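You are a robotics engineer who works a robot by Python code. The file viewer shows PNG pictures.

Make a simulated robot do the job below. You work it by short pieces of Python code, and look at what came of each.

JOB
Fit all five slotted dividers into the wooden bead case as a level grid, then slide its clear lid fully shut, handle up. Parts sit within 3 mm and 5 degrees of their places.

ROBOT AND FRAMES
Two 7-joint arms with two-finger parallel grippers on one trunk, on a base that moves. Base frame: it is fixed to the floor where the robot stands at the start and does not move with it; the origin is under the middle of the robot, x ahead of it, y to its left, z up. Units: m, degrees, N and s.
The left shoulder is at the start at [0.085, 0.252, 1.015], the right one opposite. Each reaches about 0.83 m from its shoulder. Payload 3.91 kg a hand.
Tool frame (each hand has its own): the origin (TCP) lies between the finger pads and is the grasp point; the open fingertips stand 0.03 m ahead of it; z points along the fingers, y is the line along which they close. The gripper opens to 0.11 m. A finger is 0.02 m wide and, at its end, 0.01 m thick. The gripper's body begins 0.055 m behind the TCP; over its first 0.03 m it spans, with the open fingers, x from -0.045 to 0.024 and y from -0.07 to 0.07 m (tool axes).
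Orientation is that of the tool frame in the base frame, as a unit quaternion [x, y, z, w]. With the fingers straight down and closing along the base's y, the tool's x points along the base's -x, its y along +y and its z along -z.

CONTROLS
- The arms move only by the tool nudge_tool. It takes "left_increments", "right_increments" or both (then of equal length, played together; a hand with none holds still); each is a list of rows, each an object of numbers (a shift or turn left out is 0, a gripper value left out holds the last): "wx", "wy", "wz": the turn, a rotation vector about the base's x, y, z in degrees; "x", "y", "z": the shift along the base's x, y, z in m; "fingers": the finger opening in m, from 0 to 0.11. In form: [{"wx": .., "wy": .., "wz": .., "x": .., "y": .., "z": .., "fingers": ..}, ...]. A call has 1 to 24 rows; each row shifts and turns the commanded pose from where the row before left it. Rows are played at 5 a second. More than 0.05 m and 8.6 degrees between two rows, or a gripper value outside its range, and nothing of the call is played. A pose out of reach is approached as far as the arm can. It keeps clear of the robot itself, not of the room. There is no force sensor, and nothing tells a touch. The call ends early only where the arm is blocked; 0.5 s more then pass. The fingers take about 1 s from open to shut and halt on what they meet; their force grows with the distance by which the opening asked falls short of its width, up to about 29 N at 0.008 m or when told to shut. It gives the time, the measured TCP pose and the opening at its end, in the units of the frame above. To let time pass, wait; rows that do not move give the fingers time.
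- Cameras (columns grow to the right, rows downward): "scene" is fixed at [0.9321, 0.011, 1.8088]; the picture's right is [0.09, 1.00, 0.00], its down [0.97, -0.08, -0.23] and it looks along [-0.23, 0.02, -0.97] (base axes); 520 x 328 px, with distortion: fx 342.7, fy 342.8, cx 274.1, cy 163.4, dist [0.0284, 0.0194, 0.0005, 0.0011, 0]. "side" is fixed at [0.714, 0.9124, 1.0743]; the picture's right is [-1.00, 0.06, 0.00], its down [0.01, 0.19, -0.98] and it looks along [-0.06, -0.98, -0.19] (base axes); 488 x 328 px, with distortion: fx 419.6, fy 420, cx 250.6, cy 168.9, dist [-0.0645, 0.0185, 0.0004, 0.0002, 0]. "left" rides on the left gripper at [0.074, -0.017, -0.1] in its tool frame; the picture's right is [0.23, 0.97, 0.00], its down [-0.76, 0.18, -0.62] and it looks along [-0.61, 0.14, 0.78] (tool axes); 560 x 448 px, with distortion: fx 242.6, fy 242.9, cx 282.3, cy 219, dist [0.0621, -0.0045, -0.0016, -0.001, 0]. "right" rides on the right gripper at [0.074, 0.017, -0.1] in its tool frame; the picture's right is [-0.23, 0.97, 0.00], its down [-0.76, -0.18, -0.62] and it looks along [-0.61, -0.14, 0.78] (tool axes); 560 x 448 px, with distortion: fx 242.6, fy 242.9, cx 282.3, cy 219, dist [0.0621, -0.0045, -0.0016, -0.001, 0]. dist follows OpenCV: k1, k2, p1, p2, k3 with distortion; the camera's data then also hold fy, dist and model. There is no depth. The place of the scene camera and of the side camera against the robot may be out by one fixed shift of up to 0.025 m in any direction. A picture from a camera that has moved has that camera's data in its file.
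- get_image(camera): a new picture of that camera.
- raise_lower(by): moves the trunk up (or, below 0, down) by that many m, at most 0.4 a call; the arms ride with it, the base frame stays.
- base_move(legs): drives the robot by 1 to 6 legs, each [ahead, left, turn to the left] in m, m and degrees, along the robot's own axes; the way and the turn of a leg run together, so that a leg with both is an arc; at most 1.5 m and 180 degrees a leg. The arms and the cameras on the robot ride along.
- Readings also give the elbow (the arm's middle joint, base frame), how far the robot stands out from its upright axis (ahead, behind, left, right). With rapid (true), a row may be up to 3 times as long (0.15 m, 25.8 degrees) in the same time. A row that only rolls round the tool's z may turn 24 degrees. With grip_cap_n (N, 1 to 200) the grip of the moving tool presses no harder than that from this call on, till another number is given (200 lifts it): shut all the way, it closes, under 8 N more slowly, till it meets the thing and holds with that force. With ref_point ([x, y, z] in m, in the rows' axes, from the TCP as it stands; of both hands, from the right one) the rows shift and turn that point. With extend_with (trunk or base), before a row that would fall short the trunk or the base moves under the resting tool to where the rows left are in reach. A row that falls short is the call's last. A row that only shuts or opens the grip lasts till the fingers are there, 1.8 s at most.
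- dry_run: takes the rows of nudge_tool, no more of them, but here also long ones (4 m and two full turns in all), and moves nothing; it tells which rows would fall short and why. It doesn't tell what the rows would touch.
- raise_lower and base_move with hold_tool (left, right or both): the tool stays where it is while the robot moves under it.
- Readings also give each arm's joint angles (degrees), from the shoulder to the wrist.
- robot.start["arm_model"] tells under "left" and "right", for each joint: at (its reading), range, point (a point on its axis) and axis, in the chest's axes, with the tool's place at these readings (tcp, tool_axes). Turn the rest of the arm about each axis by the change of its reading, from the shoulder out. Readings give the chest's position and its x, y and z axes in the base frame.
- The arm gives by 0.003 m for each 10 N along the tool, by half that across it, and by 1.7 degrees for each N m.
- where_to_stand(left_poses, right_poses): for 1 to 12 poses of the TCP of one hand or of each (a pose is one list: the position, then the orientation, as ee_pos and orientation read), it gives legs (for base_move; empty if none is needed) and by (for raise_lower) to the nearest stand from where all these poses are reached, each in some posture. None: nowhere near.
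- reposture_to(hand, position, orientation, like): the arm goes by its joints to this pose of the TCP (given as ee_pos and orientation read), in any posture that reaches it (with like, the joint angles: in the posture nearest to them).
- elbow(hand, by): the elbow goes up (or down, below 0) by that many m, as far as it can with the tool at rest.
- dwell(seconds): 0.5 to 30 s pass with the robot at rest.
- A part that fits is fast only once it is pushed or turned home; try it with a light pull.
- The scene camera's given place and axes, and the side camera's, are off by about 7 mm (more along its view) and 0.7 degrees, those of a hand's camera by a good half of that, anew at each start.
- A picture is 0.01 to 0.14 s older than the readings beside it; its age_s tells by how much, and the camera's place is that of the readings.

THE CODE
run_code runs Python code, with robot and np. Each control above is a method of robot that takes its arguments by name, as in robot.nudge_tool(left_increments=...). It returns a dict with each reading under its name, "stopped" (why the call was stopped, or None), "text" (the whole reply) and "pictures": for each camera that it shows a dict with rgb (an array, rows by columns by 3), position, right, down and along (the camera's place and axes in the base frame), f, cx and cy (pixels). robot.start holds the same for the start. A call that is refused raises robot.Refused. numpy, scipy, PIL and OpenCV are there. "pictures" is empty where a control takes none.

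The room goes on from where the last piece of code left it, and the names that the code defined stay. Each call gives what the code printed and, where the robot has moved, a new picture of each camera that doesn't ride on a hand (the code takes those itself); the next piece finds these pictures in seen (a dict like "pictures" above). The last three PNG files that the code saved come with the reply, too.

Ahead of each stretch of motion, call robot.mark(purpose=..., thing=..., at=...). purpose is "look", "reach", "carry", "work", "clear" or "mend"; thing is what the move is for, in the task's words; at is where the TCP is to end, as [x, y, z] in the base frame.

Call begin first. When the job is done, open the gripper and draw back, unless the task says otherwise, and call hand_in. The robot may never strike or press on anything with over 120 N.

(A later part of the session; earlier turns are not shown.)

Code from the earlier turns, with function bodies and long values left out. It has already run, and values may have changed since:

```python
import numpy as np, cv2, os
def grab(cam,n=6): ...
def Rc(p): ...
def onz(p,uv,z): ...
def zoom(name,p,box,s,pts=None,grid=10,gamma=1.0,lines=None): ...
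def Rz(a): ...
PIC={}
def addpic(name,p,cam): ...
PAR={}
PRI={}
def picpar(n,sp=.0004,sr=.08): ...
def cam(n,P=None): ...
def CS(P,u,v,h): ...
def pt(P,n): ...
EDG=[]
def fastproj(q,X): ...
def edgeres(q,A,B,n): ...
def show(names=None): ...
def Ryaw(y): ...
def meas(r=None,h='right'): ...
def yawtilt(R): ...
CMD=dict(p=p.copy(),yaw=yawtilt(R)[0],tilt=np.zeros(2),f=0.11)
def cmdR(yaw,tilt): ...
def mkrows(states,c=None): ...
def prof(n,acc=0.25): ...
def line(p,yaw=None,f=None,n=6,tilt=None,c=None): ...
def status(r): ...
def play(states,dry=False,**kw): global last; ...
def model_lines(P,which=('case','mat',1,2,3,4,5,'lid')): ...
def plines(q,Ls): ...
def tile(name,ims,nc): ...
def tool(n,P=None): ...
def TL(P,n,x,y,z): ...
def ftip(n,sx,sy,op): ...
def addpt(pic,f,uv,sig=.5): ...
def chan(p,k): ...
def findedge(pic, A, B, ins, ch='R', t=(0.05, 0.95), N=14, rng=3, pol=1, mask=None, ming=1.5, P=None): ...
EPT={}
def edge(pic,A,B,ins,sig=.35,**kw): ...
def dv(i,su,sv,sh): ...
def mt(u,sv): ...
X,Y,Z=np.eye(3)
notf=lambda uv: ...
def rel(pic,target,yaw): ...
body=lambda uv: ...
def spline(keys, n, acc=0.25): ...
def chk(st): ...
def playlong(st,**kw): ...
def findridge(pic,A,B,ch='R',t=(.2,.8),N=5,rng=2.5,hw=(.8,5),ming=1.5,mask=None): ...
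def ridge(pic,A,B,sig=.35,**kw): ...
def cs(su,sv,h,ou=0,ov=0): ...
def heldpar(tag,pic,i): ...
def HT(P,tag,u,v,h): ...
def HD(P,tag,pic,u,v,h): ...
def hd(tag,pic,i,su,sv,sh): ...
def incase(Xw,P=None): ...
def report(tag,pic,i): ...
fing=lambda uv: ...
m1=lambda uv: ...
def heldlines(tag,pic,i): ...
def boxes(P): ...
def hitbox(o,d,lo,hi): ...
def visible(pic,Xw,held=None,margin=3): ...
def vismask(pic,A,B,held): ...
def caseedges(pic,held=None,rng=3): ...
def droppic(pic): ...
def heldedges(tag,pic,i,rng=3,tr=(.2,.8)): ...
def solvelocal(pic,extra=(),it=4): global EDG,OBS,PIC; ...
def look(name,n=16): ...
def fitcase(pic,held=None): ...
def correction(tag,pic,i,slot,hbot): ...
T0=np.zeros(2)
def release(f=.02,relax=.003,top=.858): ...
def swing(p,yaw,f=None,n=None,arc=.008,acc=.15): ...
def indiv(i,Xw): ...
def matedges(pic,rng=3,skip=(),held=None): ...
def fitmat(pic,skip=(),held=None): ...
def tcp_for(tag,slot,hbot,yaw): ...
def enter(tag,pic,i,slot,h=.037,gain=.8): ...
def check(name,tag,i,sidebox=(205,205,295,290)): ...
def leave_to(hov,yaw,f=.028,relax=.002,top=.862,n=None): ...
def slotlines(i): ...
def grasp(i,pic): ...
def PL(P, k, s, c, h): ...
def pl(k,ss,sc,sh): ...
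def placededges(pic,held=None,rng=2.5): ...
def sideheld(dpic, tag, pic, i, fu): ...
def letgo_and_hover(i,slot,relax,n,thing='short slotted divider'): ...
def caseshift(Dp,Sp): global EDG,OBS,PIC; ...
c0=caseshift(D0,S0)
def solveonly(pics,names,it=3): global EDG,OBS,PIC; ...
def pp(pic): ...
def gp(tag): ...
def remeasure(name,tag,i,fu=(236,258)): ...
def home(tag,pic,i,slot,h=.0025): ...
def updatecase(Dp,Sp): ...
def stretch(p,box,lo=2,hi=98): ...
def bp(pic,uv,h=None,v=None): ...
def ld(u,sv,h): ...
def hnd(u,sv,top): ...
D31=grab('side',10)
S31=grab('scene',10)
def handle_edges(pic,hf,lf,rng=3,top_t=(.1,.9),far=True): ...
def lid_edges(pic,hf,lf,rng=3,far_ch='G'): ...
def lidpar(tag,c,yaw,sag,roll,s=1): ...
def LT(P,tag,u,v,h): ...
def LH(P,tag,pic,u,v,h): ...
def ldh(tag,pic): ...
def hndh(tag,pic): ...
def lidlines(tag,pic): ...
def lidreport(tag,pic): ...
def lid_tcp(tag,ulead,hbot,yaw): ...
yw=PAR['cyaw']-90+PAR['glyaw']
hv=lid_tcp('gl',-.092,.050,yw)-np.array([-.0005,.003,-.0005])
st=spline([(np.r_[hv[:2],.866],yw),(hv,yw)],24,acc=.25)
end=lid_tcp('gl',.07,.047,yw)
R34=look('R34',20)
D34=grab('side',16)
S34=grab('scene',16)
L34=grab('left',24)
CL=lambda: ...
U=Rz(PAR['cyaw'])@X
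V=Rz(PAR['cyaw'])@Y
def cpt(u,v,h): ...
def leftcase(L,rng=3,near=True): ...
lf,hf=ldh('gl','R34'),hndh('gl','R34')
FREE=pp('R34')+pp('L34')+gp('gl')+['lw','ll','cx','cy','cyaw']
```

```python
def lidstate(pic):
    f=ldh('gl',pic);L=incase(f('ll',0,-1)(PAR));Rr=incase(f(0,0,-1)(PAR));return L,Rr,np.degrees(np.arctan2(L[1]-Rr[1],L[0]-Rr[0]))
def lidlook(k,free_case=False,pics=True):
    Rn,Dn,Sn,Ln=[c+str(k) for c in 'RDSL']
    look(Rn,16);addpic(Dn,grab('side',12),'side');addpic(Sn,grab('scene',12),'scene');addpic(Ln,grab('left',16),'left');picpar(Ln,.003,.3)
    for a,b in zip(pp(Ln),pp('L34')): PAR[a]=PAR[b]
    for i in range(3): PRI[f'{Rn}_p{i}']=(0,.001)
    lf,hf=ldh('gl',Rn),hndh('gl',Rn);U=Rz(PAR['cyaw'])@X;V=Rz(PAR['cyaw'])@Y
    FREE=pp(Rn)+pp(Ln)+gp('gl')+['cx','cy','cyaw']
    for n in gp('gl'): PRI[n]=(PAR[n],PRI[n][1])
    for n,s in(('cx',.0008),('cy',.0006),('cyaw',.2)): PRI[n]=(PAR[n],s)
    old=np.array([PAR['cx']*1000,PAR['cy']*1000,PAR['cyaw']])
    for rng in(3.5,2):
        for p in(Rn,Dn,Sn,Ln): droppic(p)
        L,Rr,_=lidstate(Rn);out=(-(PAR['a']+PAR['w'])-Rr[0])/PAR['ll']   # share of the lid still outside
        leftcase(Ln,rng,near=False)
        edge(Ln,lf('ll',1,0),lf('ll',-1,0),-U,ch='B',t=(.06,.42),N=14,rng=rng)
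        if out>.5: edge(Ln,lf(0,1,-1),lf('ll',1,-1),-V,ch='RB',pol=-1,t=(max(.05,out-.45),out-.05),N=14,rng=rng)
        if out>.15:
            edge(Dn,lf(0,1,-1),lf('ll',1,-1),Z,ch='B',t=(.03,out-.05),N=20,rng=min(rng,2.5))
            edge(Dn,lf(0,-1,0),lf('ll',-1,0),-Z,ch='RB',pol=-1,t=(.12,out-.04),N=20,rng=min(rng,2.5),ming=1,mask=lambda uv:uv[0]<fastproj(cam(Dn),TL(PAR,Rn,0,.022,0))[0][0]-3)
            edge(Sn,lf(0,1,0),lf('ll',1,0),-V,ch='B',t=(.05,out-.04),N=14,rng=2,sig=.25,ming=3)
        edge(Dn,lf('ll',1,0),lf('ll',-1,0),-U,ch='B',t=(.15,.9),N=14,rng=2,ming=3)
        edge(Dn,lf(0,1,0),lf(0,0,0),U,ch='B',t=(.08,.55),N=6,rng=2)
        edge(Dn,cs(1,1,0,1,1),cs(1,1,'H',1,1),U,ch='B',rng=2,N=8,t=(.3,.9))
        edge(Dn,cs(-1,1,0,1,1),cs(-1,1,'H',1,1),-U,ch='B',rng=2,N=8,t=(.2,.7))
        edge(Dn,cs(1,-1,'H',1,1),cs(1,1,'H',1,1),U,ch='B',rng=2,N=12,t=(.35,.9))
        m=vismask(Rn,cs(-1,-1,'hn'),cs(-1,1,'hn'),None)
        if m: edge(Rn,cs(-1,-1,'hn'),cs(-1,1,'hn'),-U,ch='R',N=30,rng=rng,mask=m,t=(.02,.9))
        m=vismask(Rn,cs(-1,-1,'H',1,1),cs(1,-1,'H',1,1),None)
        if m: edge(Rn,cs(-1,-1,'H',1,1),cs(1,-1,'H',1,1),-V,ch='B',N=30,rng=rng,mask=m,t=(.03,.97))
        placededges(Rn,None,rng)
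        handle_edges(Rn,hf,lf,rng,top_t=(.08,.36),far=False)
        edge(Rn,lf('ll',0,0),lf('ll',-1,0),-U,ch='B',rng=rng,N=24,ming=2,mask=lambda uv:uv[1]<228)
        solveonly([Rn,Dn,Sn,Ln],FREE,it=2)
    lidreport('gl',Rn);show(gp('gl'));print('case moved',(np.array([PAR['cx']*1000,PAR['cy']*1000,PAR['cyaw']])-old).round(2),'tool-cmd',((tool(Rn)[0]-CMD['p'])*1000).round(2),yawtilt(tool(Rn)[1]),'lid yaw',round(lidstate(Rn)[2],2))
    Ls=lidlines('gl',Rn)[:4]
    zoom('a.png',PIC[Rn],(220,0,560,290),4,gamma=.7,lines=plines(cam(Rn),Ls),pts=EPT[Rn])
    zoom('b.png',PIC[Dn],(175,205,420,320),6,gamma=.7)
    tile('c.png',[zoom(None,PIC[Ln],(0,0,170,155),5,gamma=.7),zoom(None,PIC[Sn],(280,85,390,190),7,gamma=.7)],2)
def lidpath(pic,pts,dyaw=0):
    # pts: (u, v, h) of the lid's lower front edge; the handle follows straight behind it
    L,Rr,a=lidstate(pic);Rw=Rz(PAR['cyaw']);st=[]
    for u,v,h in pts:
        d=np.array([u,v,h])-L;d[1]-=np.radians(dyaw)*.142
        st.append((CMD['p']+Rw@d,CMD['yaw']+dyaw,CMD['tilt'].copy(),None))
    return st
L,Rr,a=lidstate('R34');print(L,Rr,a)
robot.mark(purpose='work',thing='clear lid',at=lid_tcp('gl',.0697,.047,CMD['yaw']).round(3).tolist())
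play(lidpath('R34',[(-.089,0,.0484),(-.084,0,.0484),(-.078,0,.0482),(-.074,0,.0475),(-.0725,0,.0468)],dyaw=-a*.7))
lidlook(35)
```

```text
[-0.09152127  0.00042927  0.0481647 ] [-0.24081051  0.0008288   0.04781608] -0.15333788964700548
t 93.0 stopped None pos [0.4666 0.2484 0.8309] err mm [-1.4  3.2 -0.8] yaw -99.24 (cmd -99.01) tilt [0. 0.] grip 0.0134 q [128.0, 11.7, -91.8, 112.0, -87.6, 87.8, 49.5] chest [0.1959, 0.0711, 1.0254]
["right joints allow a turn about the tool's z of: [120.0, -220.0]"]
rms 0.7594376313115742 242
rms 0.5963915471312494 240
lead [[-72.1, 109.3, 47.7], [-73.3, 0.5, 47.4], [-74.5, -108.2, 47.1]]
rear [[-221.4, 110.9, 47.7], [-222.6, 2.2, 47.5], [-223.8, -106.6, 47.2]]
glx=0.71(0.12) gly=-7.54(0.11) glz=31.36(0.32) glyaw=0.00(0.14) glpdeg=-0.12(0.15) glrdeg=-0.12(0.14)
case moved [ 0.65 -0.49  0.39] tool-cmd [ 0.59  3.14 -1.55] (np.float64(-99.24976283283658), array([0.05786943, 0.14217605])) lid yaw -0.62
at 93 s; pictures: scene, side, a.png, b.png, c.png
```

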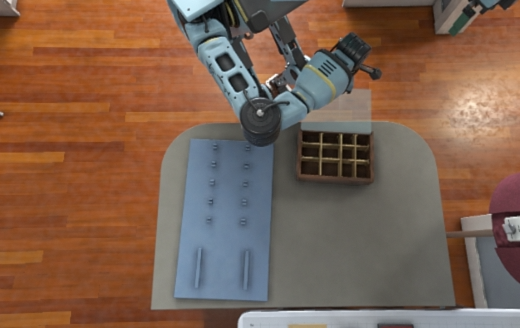

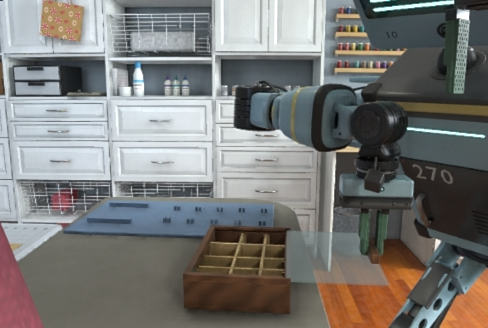

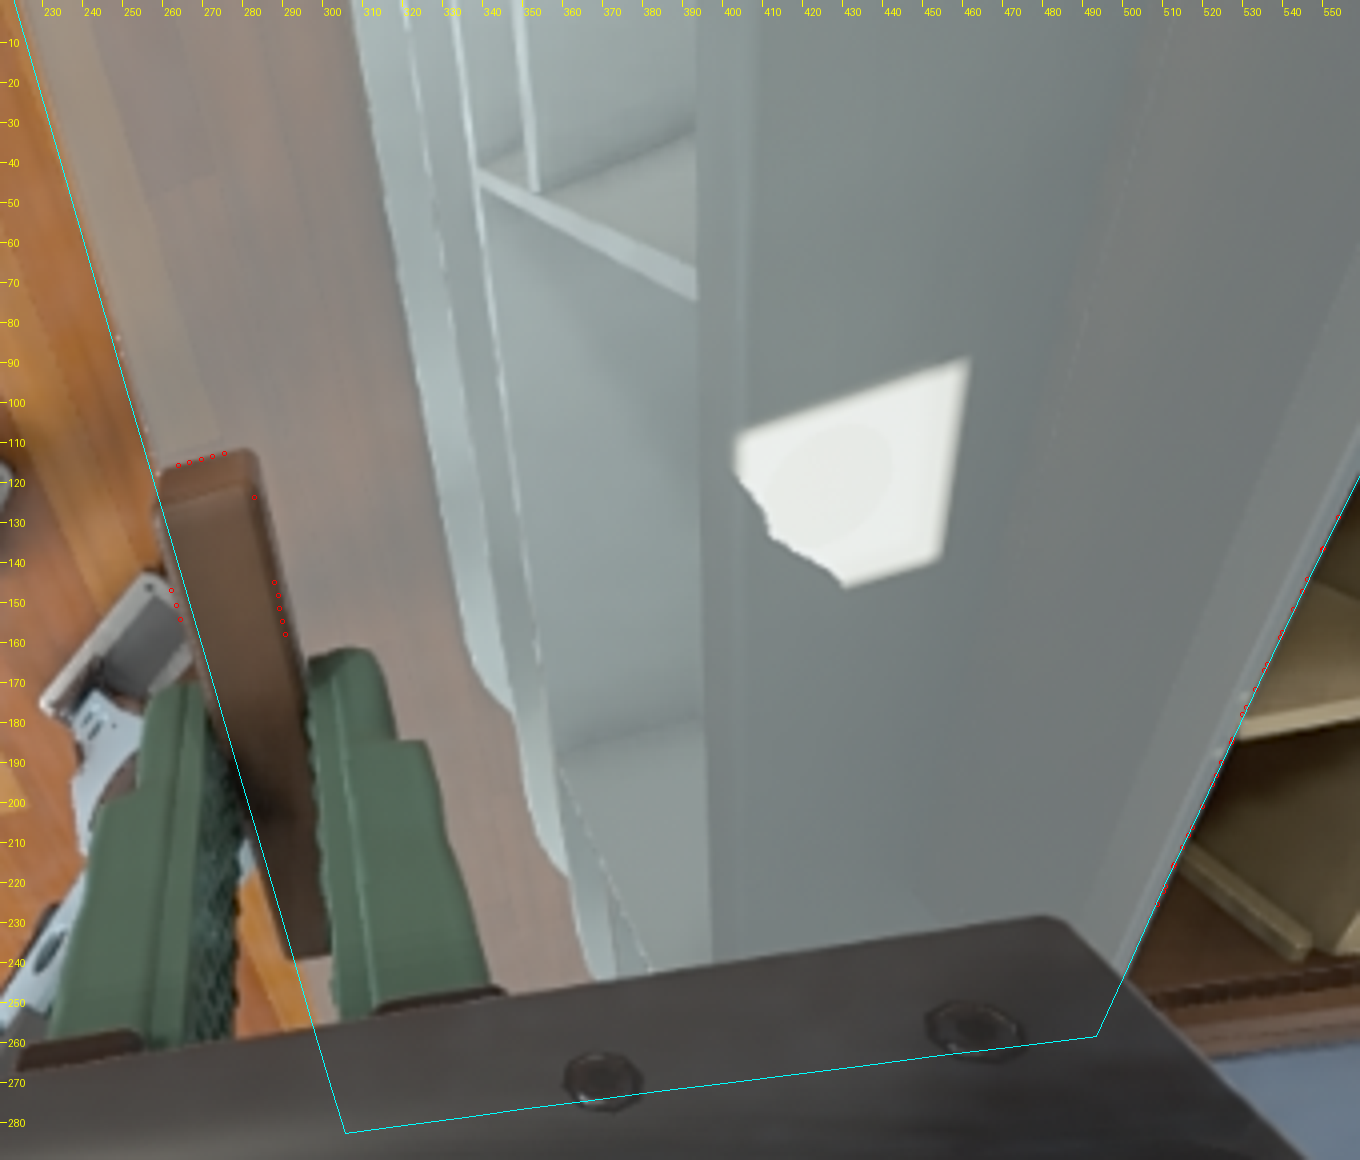

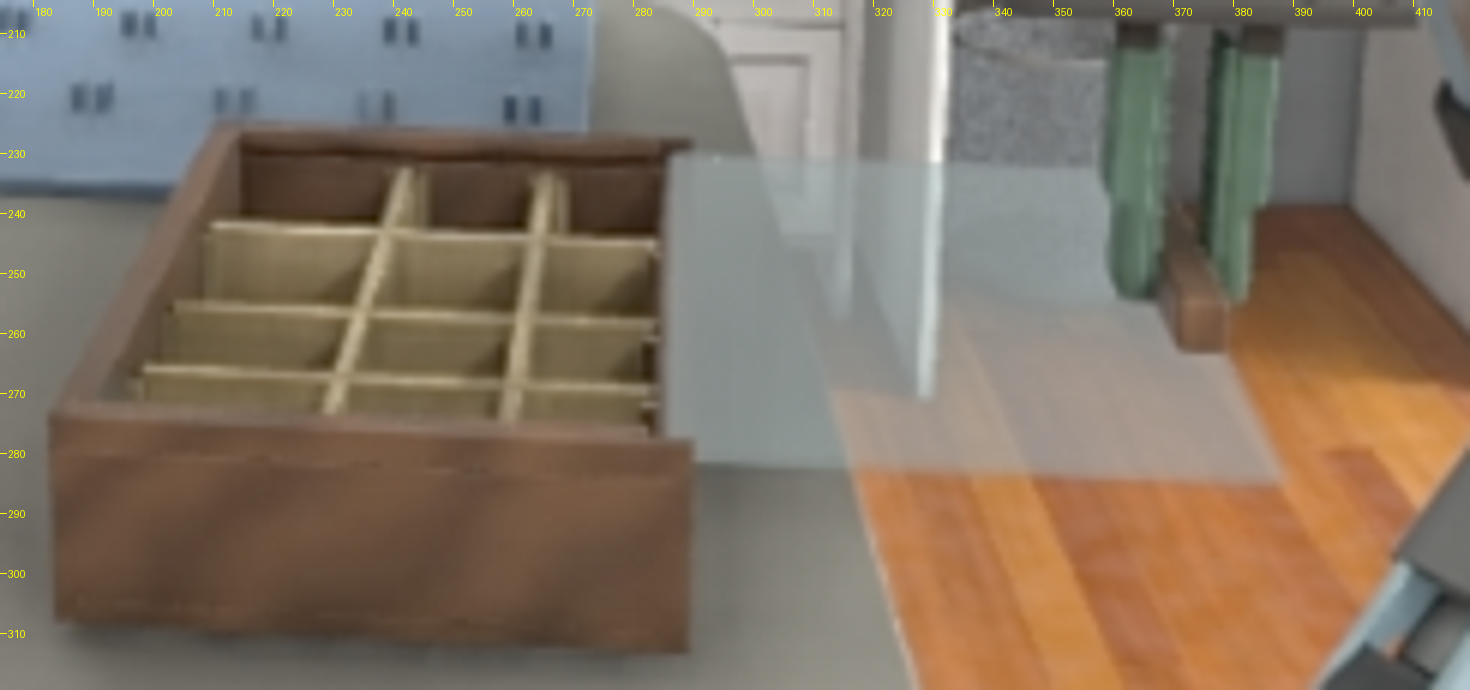

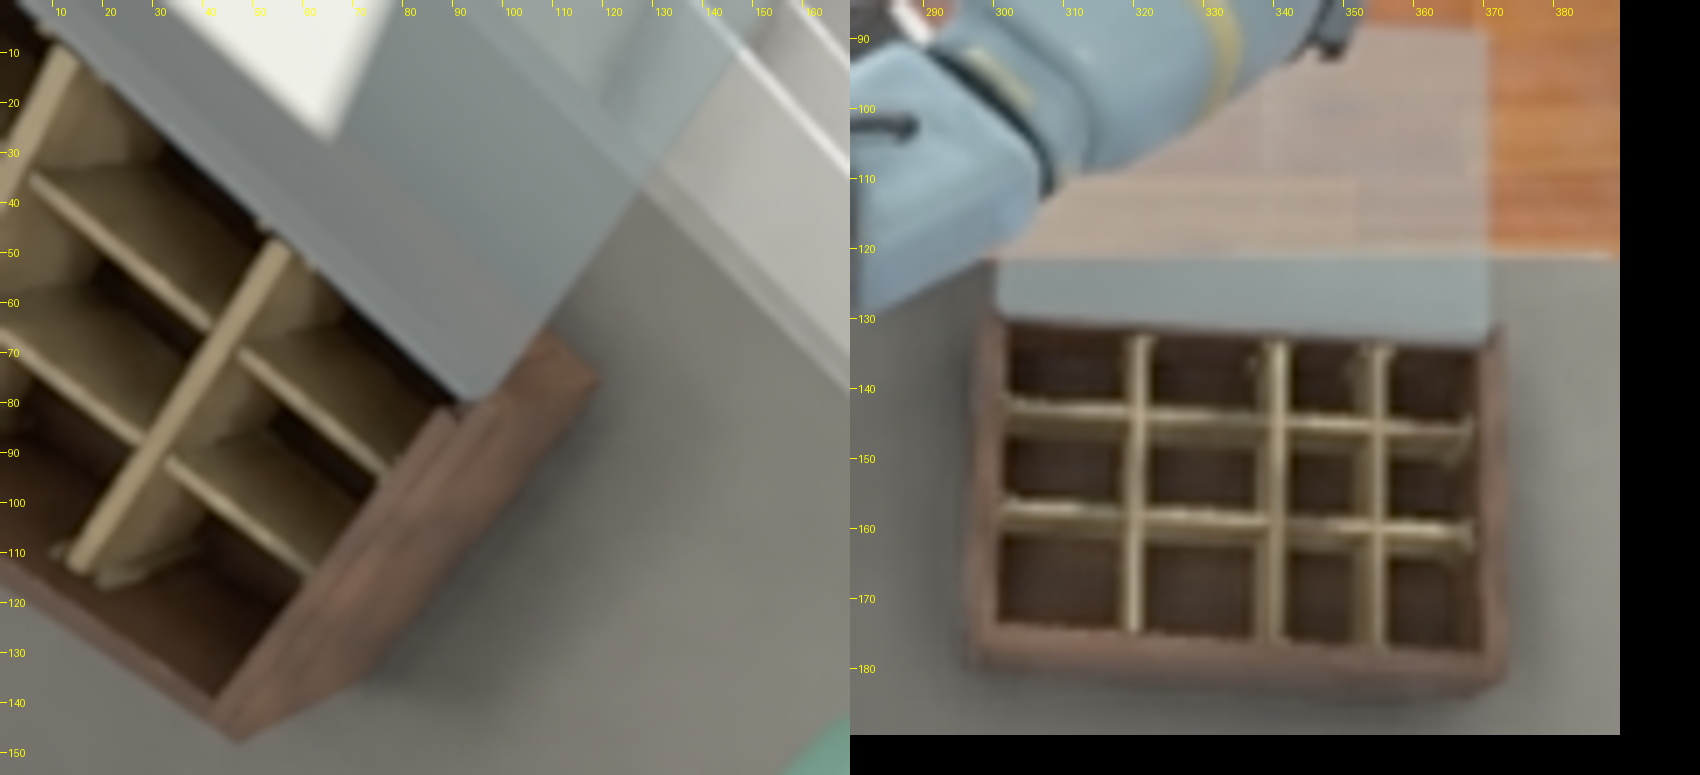

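```python
print('c0',c0.round(2))
def regist(a,b,box):
    A=chan(a,'Y')[box[1]:box[3],box[0]:box[2]].astype(np.float32);B=chan(b,'Y')[box[1]:box[3],box[0]:box[2]].astype(np.float32)
    W=np.eye(2,3,dtype=np.float32);_,W=cv2.findTransformECC(A,B,W,cv2.MOTION_TRANSLATION,(3,100,1e-6),None,1);return W[:,2].round(2)
print('side',regist(D34,PIC['D35'],(178,255,215,318)),regist(D34,PIC['D35'],(203,220,270,250)),'left',regist(L34,PIC['L35'],(0,70,80,152)),'scene',regist(S34,PIC['S35'],(292,140,378,188)))
PAR.update(cx=.68033,cy=.21523,cyaw=-9.02)
print('caseshift now',(caseshift(PIC['D35'],PIC['S35'])-c0).round(2),(caseshift(D34,S34)-c0).round(2),(caseshift(D31,S31)-c0).round(2))
# relative angle in the scene picture: lid front edge against the long dividers and far wall
def ang(pic,e,h):
    Pw=onz(cam(pic),e,PAR['zt']+h)[:,:2];d=np.linalg.svd(Pw-Pw.mean(0))[2][0];a=np.degrees(np.arctan2(d[1],d[0]));return round((a+45)%90-45,2)
for k in('34','35'):
    S='S'+k;Ln='L'+k;lf=ldh('gl','R'+k)
    print(k,'scene lid front',ang(S,findedge(S,lf('ll',1,0),lf('ll',-1,0),-U,ch='B',t=(.08,.92),N=30,rng=2),.05),'lid side',ang(S,findedge(S,lf(0,1,0),lf('ll',1,0),-V,ch='B',t=(.05,.88),N=30,rng=2),.05),
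      'u1',ang(S,findedge(S,pl('u1',1,-1,1),pl('u1',-1,-1,1),U,ch='G',N=30,rng=1.5),.045),'u2',ang(S,findedge(S,pl('u2',1,-1,1),pl('u2',-1,-1,1),U,ch='G',N=30,rng=1.5),.045),'far',ang(S,findedge(S,cs(1,-1,'H'),cs(1,1,'H'),U,ch='R',N=30,rng=1.5),.055))
    print('   left lid front',ang(Ln,findedge(Ln,lf('ll',1,0),lf('ll',-1,0),-U,ch='B',t=(.06,.45),N=30,rng=2),.05),'lid side',ang(Ln,findedge(Ln,lf(0,1,-1),lf('ll',1,-1),-V,ch='RB',pol=-1,t=(.45,.88),N=20,rng=2),.047),
      'u1',ang(Ln,findedge(Ln,pl('u1',1,1,1),pl('u1',0,1,1),-U,ch='G',N=20,rng=2,ming=6,t=(.08,.95)),.045),'v3',ang(Ln,findedge(Ln,pl('v3',1,-1,1),pl('v3',-1,-1,1),V,ch='G',N=20,rng=2,ming=6),.045),'side bot',ang(Ln,findedge(Ln,cs(-1,1,0,0,1),cs(1,1,0,0,1),-V,ch='RB',N=20,rng=2),0))
```

```text
c0 [0.33 0.27 0.11]
side [ 0.01 -0.  ] [ 0.03 -0.01] left [ 0.04 -0.01] scene [-0. -0.]
caseshift now [-0.08  0.18 -0.  ] [-0.27  0.21 -0.05] [-0.26  0.22 -0.04]
34 scene lid front -8.9 lid side -9.29 u1 -8.81 u2 -8.74 far -8.81
   left lid front -8.9 lid side -8.87 u1 -9.12 v3 -9.11 side bot -9.09
35 scene lid front -8.91 lid side -9.12 u1 -8.81 u2 -8.73 far -8.82
   left lid front -8.93 lid side -8.53 u1 -8.95 v3 -8.95 side bot -8.94
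at 93 s; pictures: none, as the robot has not moved
```

```python
PAR.update(cx=.6804,cy=.2152,cyaw=-8.92)
e35=[e for e in EDG if e[0]=='R35'];EDG.remove(e35[0])
for n,v in zip(gp('gl'),(.00062,-.0073,.0317,.05,-.18,0.)): PRI[n]=(v,PRI[n][1])
solveonly(['R35','D35','S35','L35'],pp('R35')+pp('L35')+gp('gl'));lidreport('gl','R35');L,Rr,a=lidstate('R35');print(a)
v0=L[1]*.4
play(lidpath('R35',[(-.0715,v0,.0468),(-.069,v0,.0466),(-.066,v0,.0466),(-.062,v0,.0466),(-.056,v0,.0466),(-.050,v0,.0467),(-.046,v0,.0467)],dyaw=-a*.5))
def lidlook(k,case_sig=(.0001,.0001,.02)):
    Rn,Dn,Sn,Ln=[c+str(k) for c in 'RDSL']
    look(Rn,16);addpic(Dn,grab('side',12),'side');addpic(Sn,grab('scene',12),'scene');addpic(Ln,grab('left',16),'left');picpar(Ln,.003,.3)
    for a,b in zip(pp(Ln),pp('L34')): PAR[a]=PAR[b]
    for i in range(3): PRI[f'{Rn}_p{i}']=(0,.001)
    s1=regist(D34,PIC[Dn],(178,276,200,318));s2=regist(D34,PIC[Dn],(195,218,222,245))
    print('case shift in side view, px: near-left corner',s1,'far corner',s2)
    lf,hf=ldh('gl',Rn),hndh('gl',Rn);U=Rz(PAR['cyaw'])@X;V=Rz(PAR['cyaw'])@Y
    FREE=pp(Rn)+pp(Ln)+gp('gl')
    for n in gp('gl'): PRI[n]=(PAR[n],PRI[n][1])
    for rng in(3.5,2):
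        for p in(Rn,Dn,Sn,Ln): droppic(p)
        L,Rr,_=lidstate(Rn);out=(-(PAR['a']+PAR['w'])-Rr[0])/PAR['ll']
        leftcase(Ln,rng,near=False)
        edge(Ln,lf('ll',1,0),lf('ll',-1,0),-U,ch='B',t=(.08,.42),N=14,rng=rng)
        if out>.3: edge(Ln,lf(0,1,-1),lf('ll',1,-1),-V,ch='RB',pol=-1,t=(max(.05,out-.45),out-.05),N=14,rng=rng)
        if out>.15:
            edge(Dn,lf(0,1,-1),lf('ll',1,-1),Z,ch='B',t=(.03,out-.05),N=20,rng=min(rng,2.5))
            edge(Dn,lf(0,-1,0),lf('ll',-1,0),-Z,ch='RB',pol=-1,t=(.12,out-.04),N=20,rng=min(rng,2.5),ming=1,mask=lambda uv:uv[0]<fastproj(cam(Dn),TL(PAR,Rn,0,.022,0))[0][0]-3)
            edge(Sn,lf(0,1,0),lf('ll',1,0),-V,ch='B',t=(.05,out-.04),N=14,rng=2,sig=.25,ming=3)
        edge(Dn,lf('ll',1,0),lf('ll',-1,0),-U,ch='B',t=(.15,.9),N=14,rng=2,ming=3)
        edge(Dn,lf(0,1,0),lf(0,0,0),U,ch='B',t=(.08,.55),N=6,rng=2)
        m=vismask(Rn,cs(-1,-1,'H',1,1),cs(1,-1,'H',1,1),None)
        if m: edge(Rn,cs(-1,-1,'H',1,1),cs(1,-1,'H',1,1),-V,ch='B',N=30,rng=rng,mask=m,t=(.03,.97))
        placededges(Rn,None,rng)
        handle_edges(Rn,hf,lf,rng,top_t=(.08,.36),far=False)
        edge(Rn,lf('ll',0,0),lf('ll',-1,0),-U,ch='B',rng=rng,N=24,ming=2,mask=lambda uv:uv[1]<228)
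        solveonly([Rn,Dn,Sn,Ln],FREE,it=2)
    lidreport('gl',Rn);show(gp('gl'));print('tool-cmd',((tool(Rn)[0]-CMD['p'])*1000).round(2),yawtilt(tool(Rn)[1]),'lid yaw',round(lidstate(Rn)[2],2))
    zoom('a.png',PIC[Rn],(220,0,560,290),3,gamma=.7,lines=plines(cam(Rn),lidlines('gl',Rn)[:4]),pts=EPT[Rn])
    zoom('b.png',PIC[Dn],(175,205,420,320),6,gamma=.7)
    tile('c.png',[zoom(None,PIC[Ln],(0,0,170,155),5,gamma=.7),zoom(None,PIC[Sn],(280,85,390,190),7,gamma=.7)],2)
lidlook(36)
```

```text
rms 0.5130062772063484 229
lead [[-72.0, 109.3, 48.3], [-72.0, 0.6, 48.2], [-72.0, -108.2, 48.1]]
rear [[-221.3, 109.3, 47.8], [-221.3, 0.6, 47.8], [-221.2, -108.2, 47.7]]
0.005081911954417821
t 94.6 stopped None pos [0.4933 0.244  0.8289] err mm [-0.3  3.2 -1.3] yaw -99.24 (cmd -99.01) tilt [ 0.07 -0.09] grip 0.0134 q [127.7, 14.7, -92.0, 110.9, -88.0, 87.9, 45.4] chest [0.1959, 0.0711, 1.0254]
["right joints allow a turn about the tool's z of: [130.0, -210.0]"]
case shift in side view, px: near-left corner [-0.   -0.01] far corner [0.03 0.01]
rms 0.5424492931143321 212
rms 0.45721866556998375 210
lead [[-46.4, 108.5, 46.6], [-46.5, -0.3, 46.4], [-46.6, -109.0, 46.3]]
rear [[-195.7, 108.6, 45.7], [-195.8, -0.1, 45.5], [-195.9, -108.9, 45.3]]
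glx=0.64(0.12) gly=-7.60(0.11) glz=31.72(0.31) glyaw=-0.39(0.12) glpdeg=-0.17(0.15) glrdeg=-0.19(0.14)
tool-cmd [ 0.59  2.83 -1.62] (np.float64(-99.35150963784186), array([-0.12832832, -0.18167318])) lid yaw -0.04
at 95 s; pictures: scene, side, a.png, b.png, c.png
```

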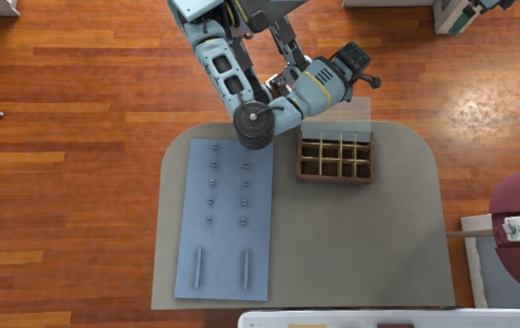

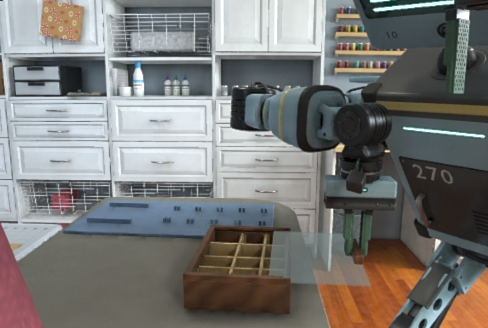

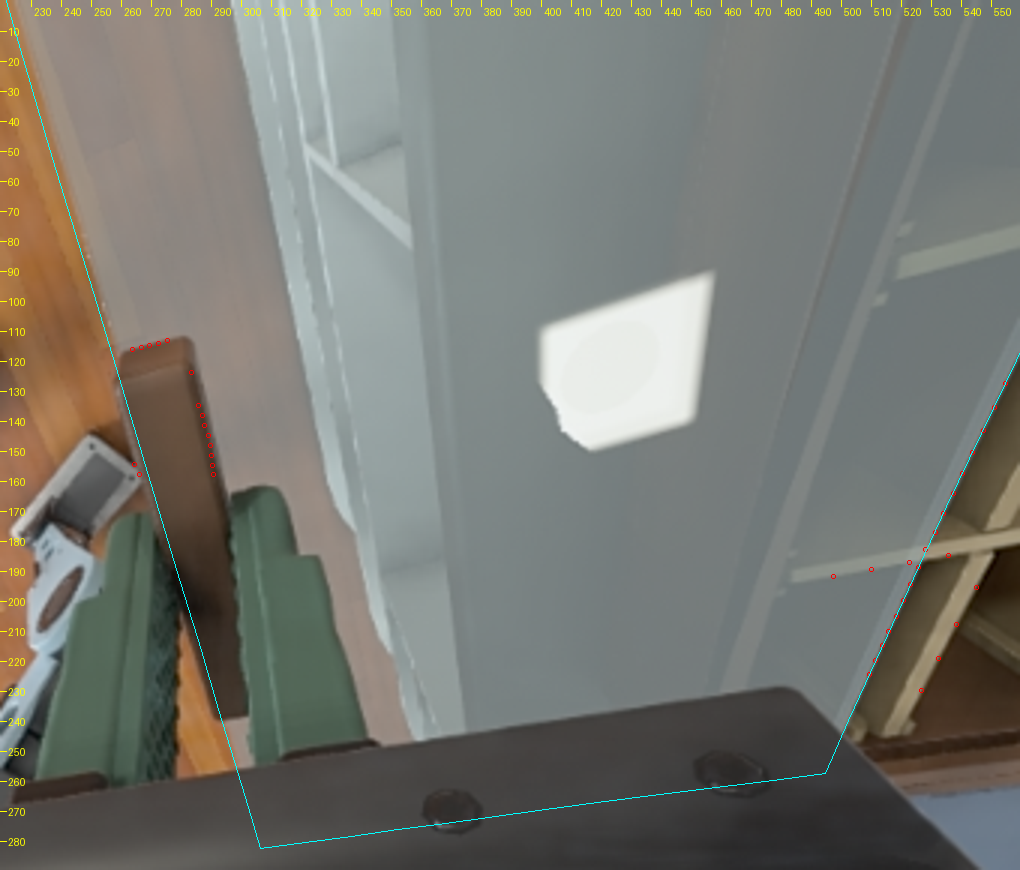

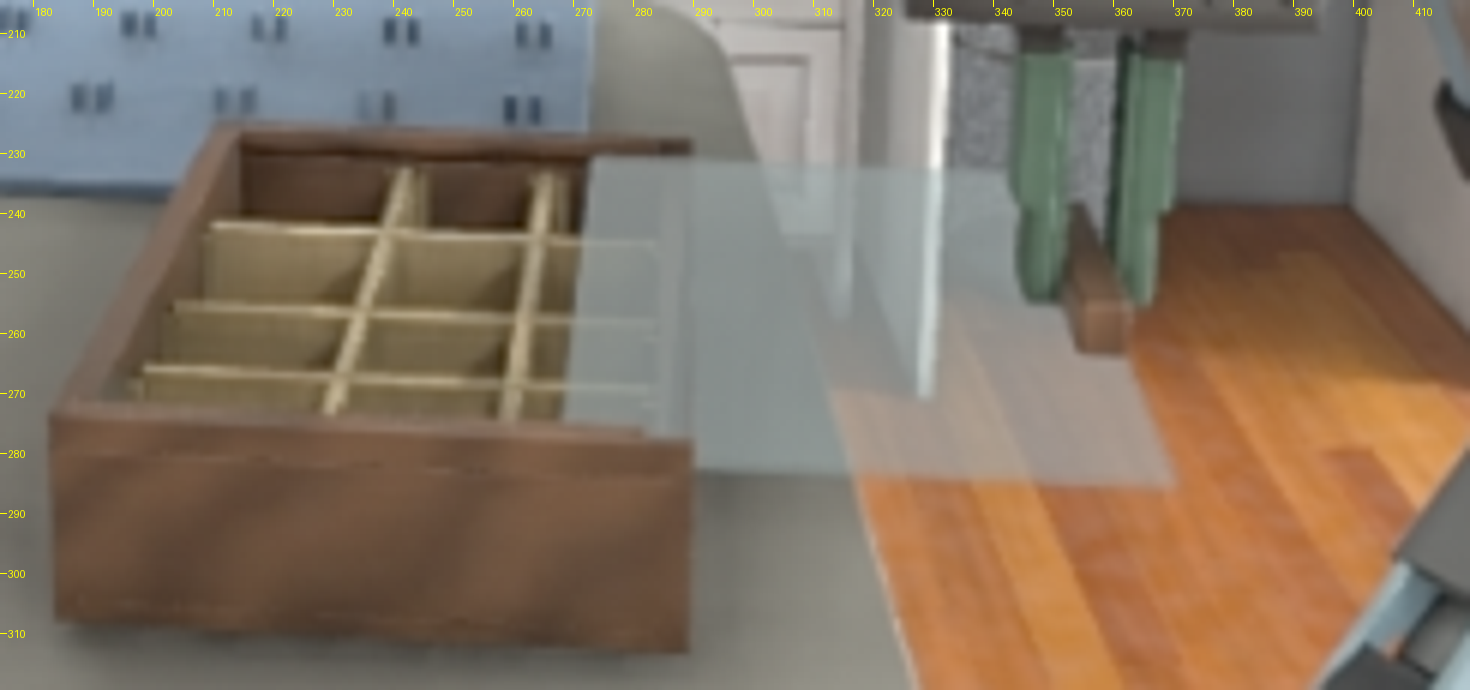

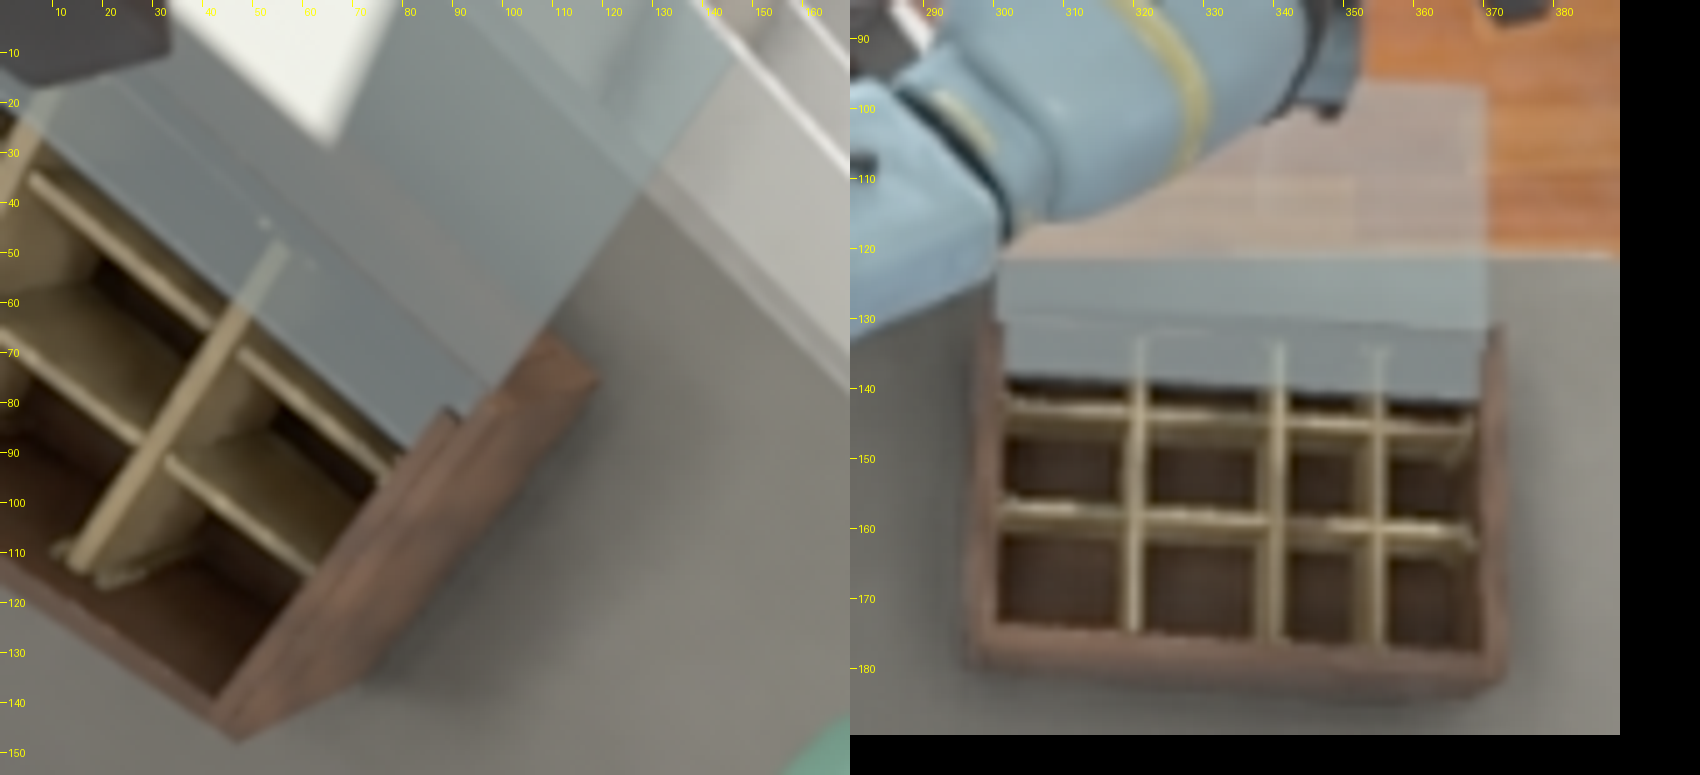

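```python
L,Rr,a=lidstate('R36')
s_=prof(10,.25)
play(lidpath('R36',[(L[0]+(.048-L[0])*s,L[1]+.0002,L[2]+.0012*min(1,s*4)) for s in s_]))
lidlook(37)
```

```text
t 96.9 stopped None pos [0.5866 0.2299 0.832 ] err mm [-0.4  3.5  0.6] yaw -99.17 (cmd -99.01) tilt [-0.01 -0.16] grip 0.0135 q [127.3, 23.3, -91.6, 103.4, -88.1, 88.9, 29.3] chest [0.1961, 0.0712, 1.0254]
["right joints allow a turn about the tool's z of: [140.0, -200.0]"]
case shift in side view, px: near-left corner [-1.4   0.09] far corner [-1.23 -0.04]
rms 0.8507569409308505 209
rms 0.7689522077264843 205
lead [[47.1, 108.8, 47.9], [46.5, 0.1, 47.8], [45.9, -108.7, 47.6]]
rear [[-102.1, 109.7, 48.8], [-102.8, 1.0, 48.7], [-103.4, -107.8, 48.5]]
glx=0.49(0.12) gly=-6.95(0.11) glz=32.04(0.31) glyaw=-0.19(0.15) glpdeg=0.51(0.15) glrdeg=-0.12(0.18)
tool-cmd [-1.25  4.14  0.59] (np.float64(-99.45360234475811), array([-0.08368244, -0.14991871])) lid yaw -0.34
at 97 s; pictures: scene, side, a.png, b.png, c.png
```

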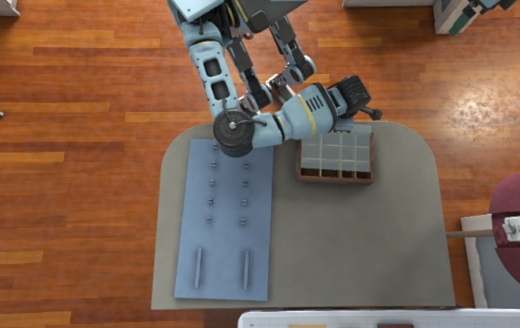

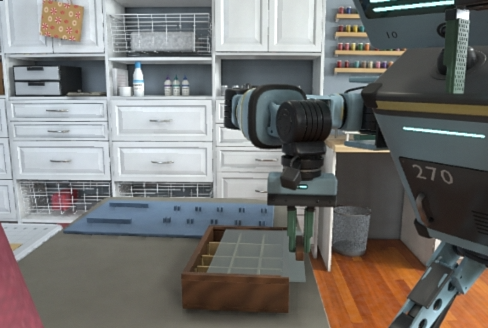

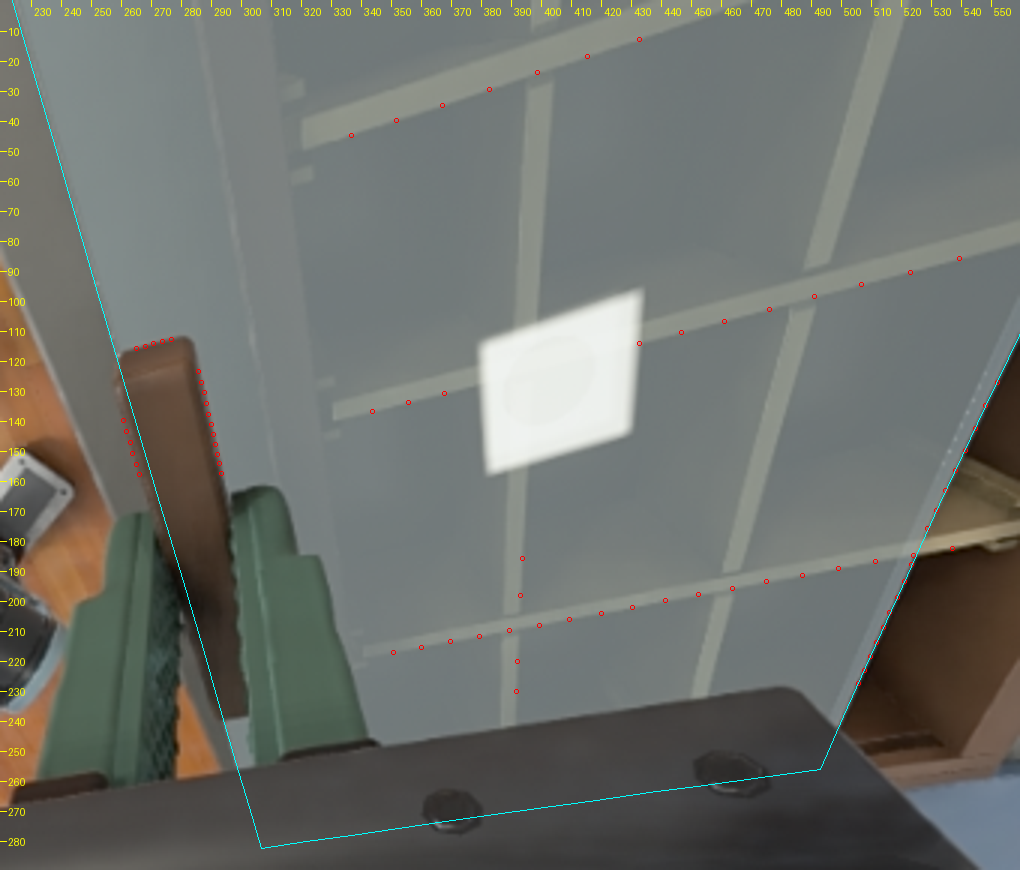

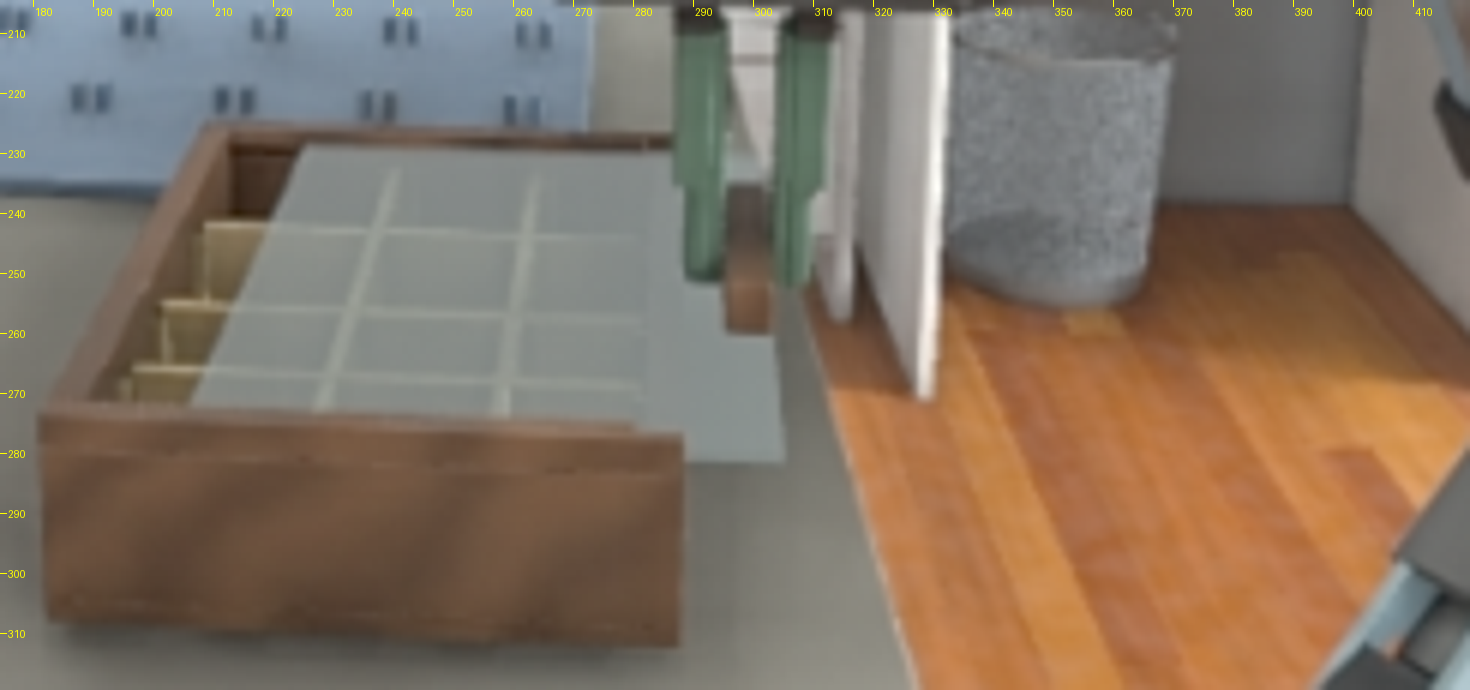

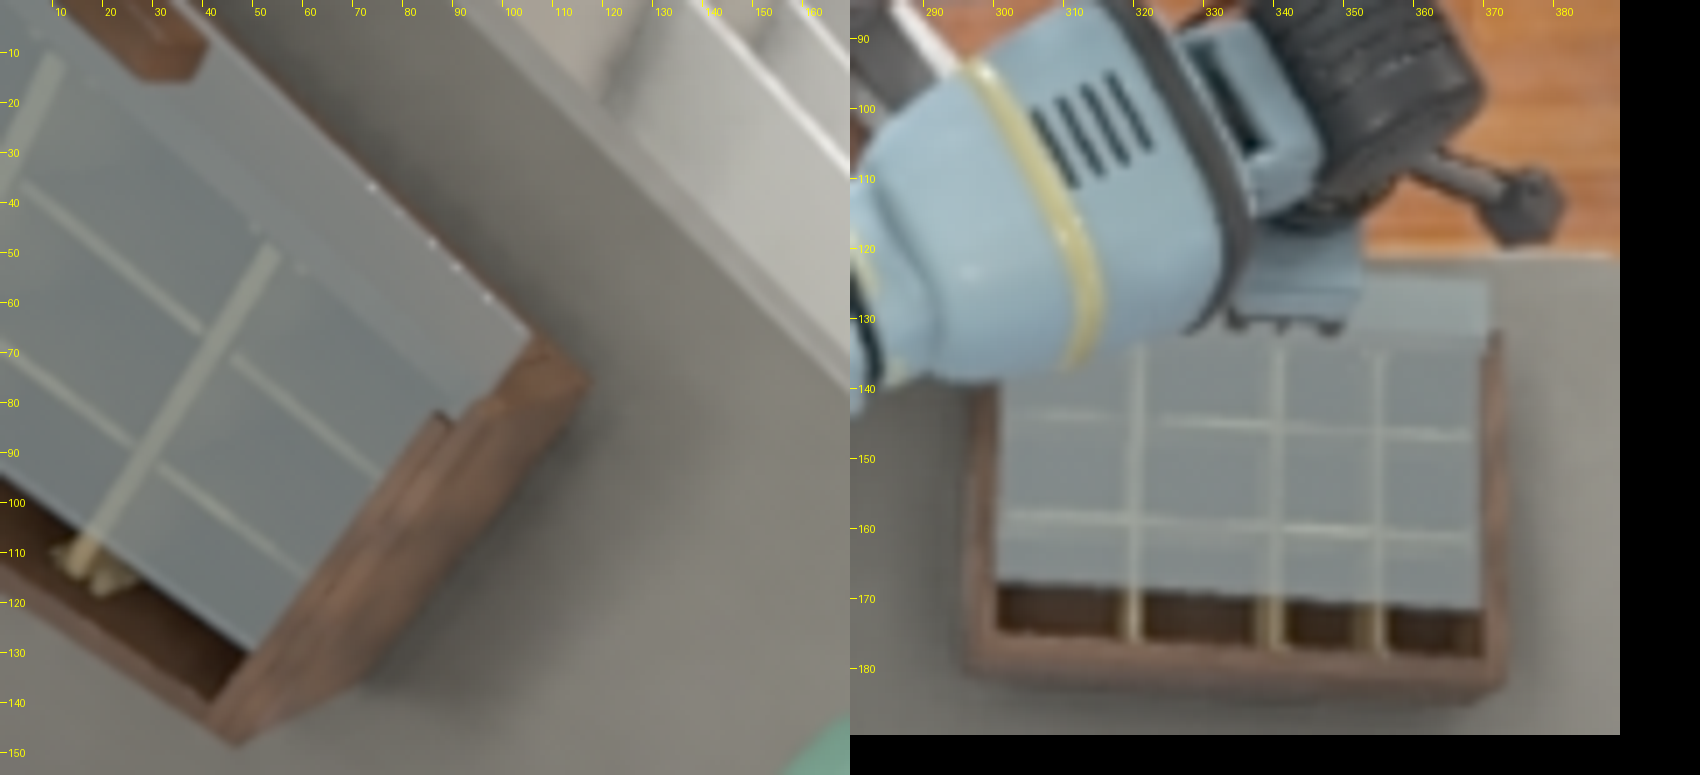

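```python
U=Rz(PAR['cyaw'])@X
p=CMD['p']+[0,0,-.0018]
st=[(p,CMD['yaw'],T0,None),(p,CMD['yaw'],T0,.018)]
st+=[(p+U*.0285*s,CMD['yaw'],T0,None) for s in prof(7,.3)]
play(st)
R38=look('R38');D38=grab('side',12);S38=grab('scene',12);L38=grab('left',16)
print(regist(D34,D38,(172,276,200,318)),regist(D34,D38,(195,218,215,240)))
zoom('a.png',R38,(220,0,560,290),4,gamma=.7)
zoom('b.png',D38,(170,205,320,320),9,gamma=.7)
tile('c.png',[zoom(None,L38,(0,0,140,160),6,gamma=.7),zoom(None,S38,(285,110,390,195),9,gamma=.7)],2)
```

```text
t 99.3 stopped None pos [0.613  0.2258 0.8292] err mm [-2.2  3.9 -0.4] yaw -99.01 (cmd -99.01) tilt [0.09 0.07] grip 0.0188 q [126.8, 24.9, -92.3, 100.0, -88.4, 88.2, 24.1] chest [0.1963, 0.0704, 1.0289]
["right joints allow a turn about the tool's z of: [150.0, -190.0]"]
[-1.37 -0.01] [-3.89 -0.32]
at 99 s; pictures: scene, side, a.png, b.png, c.png
```

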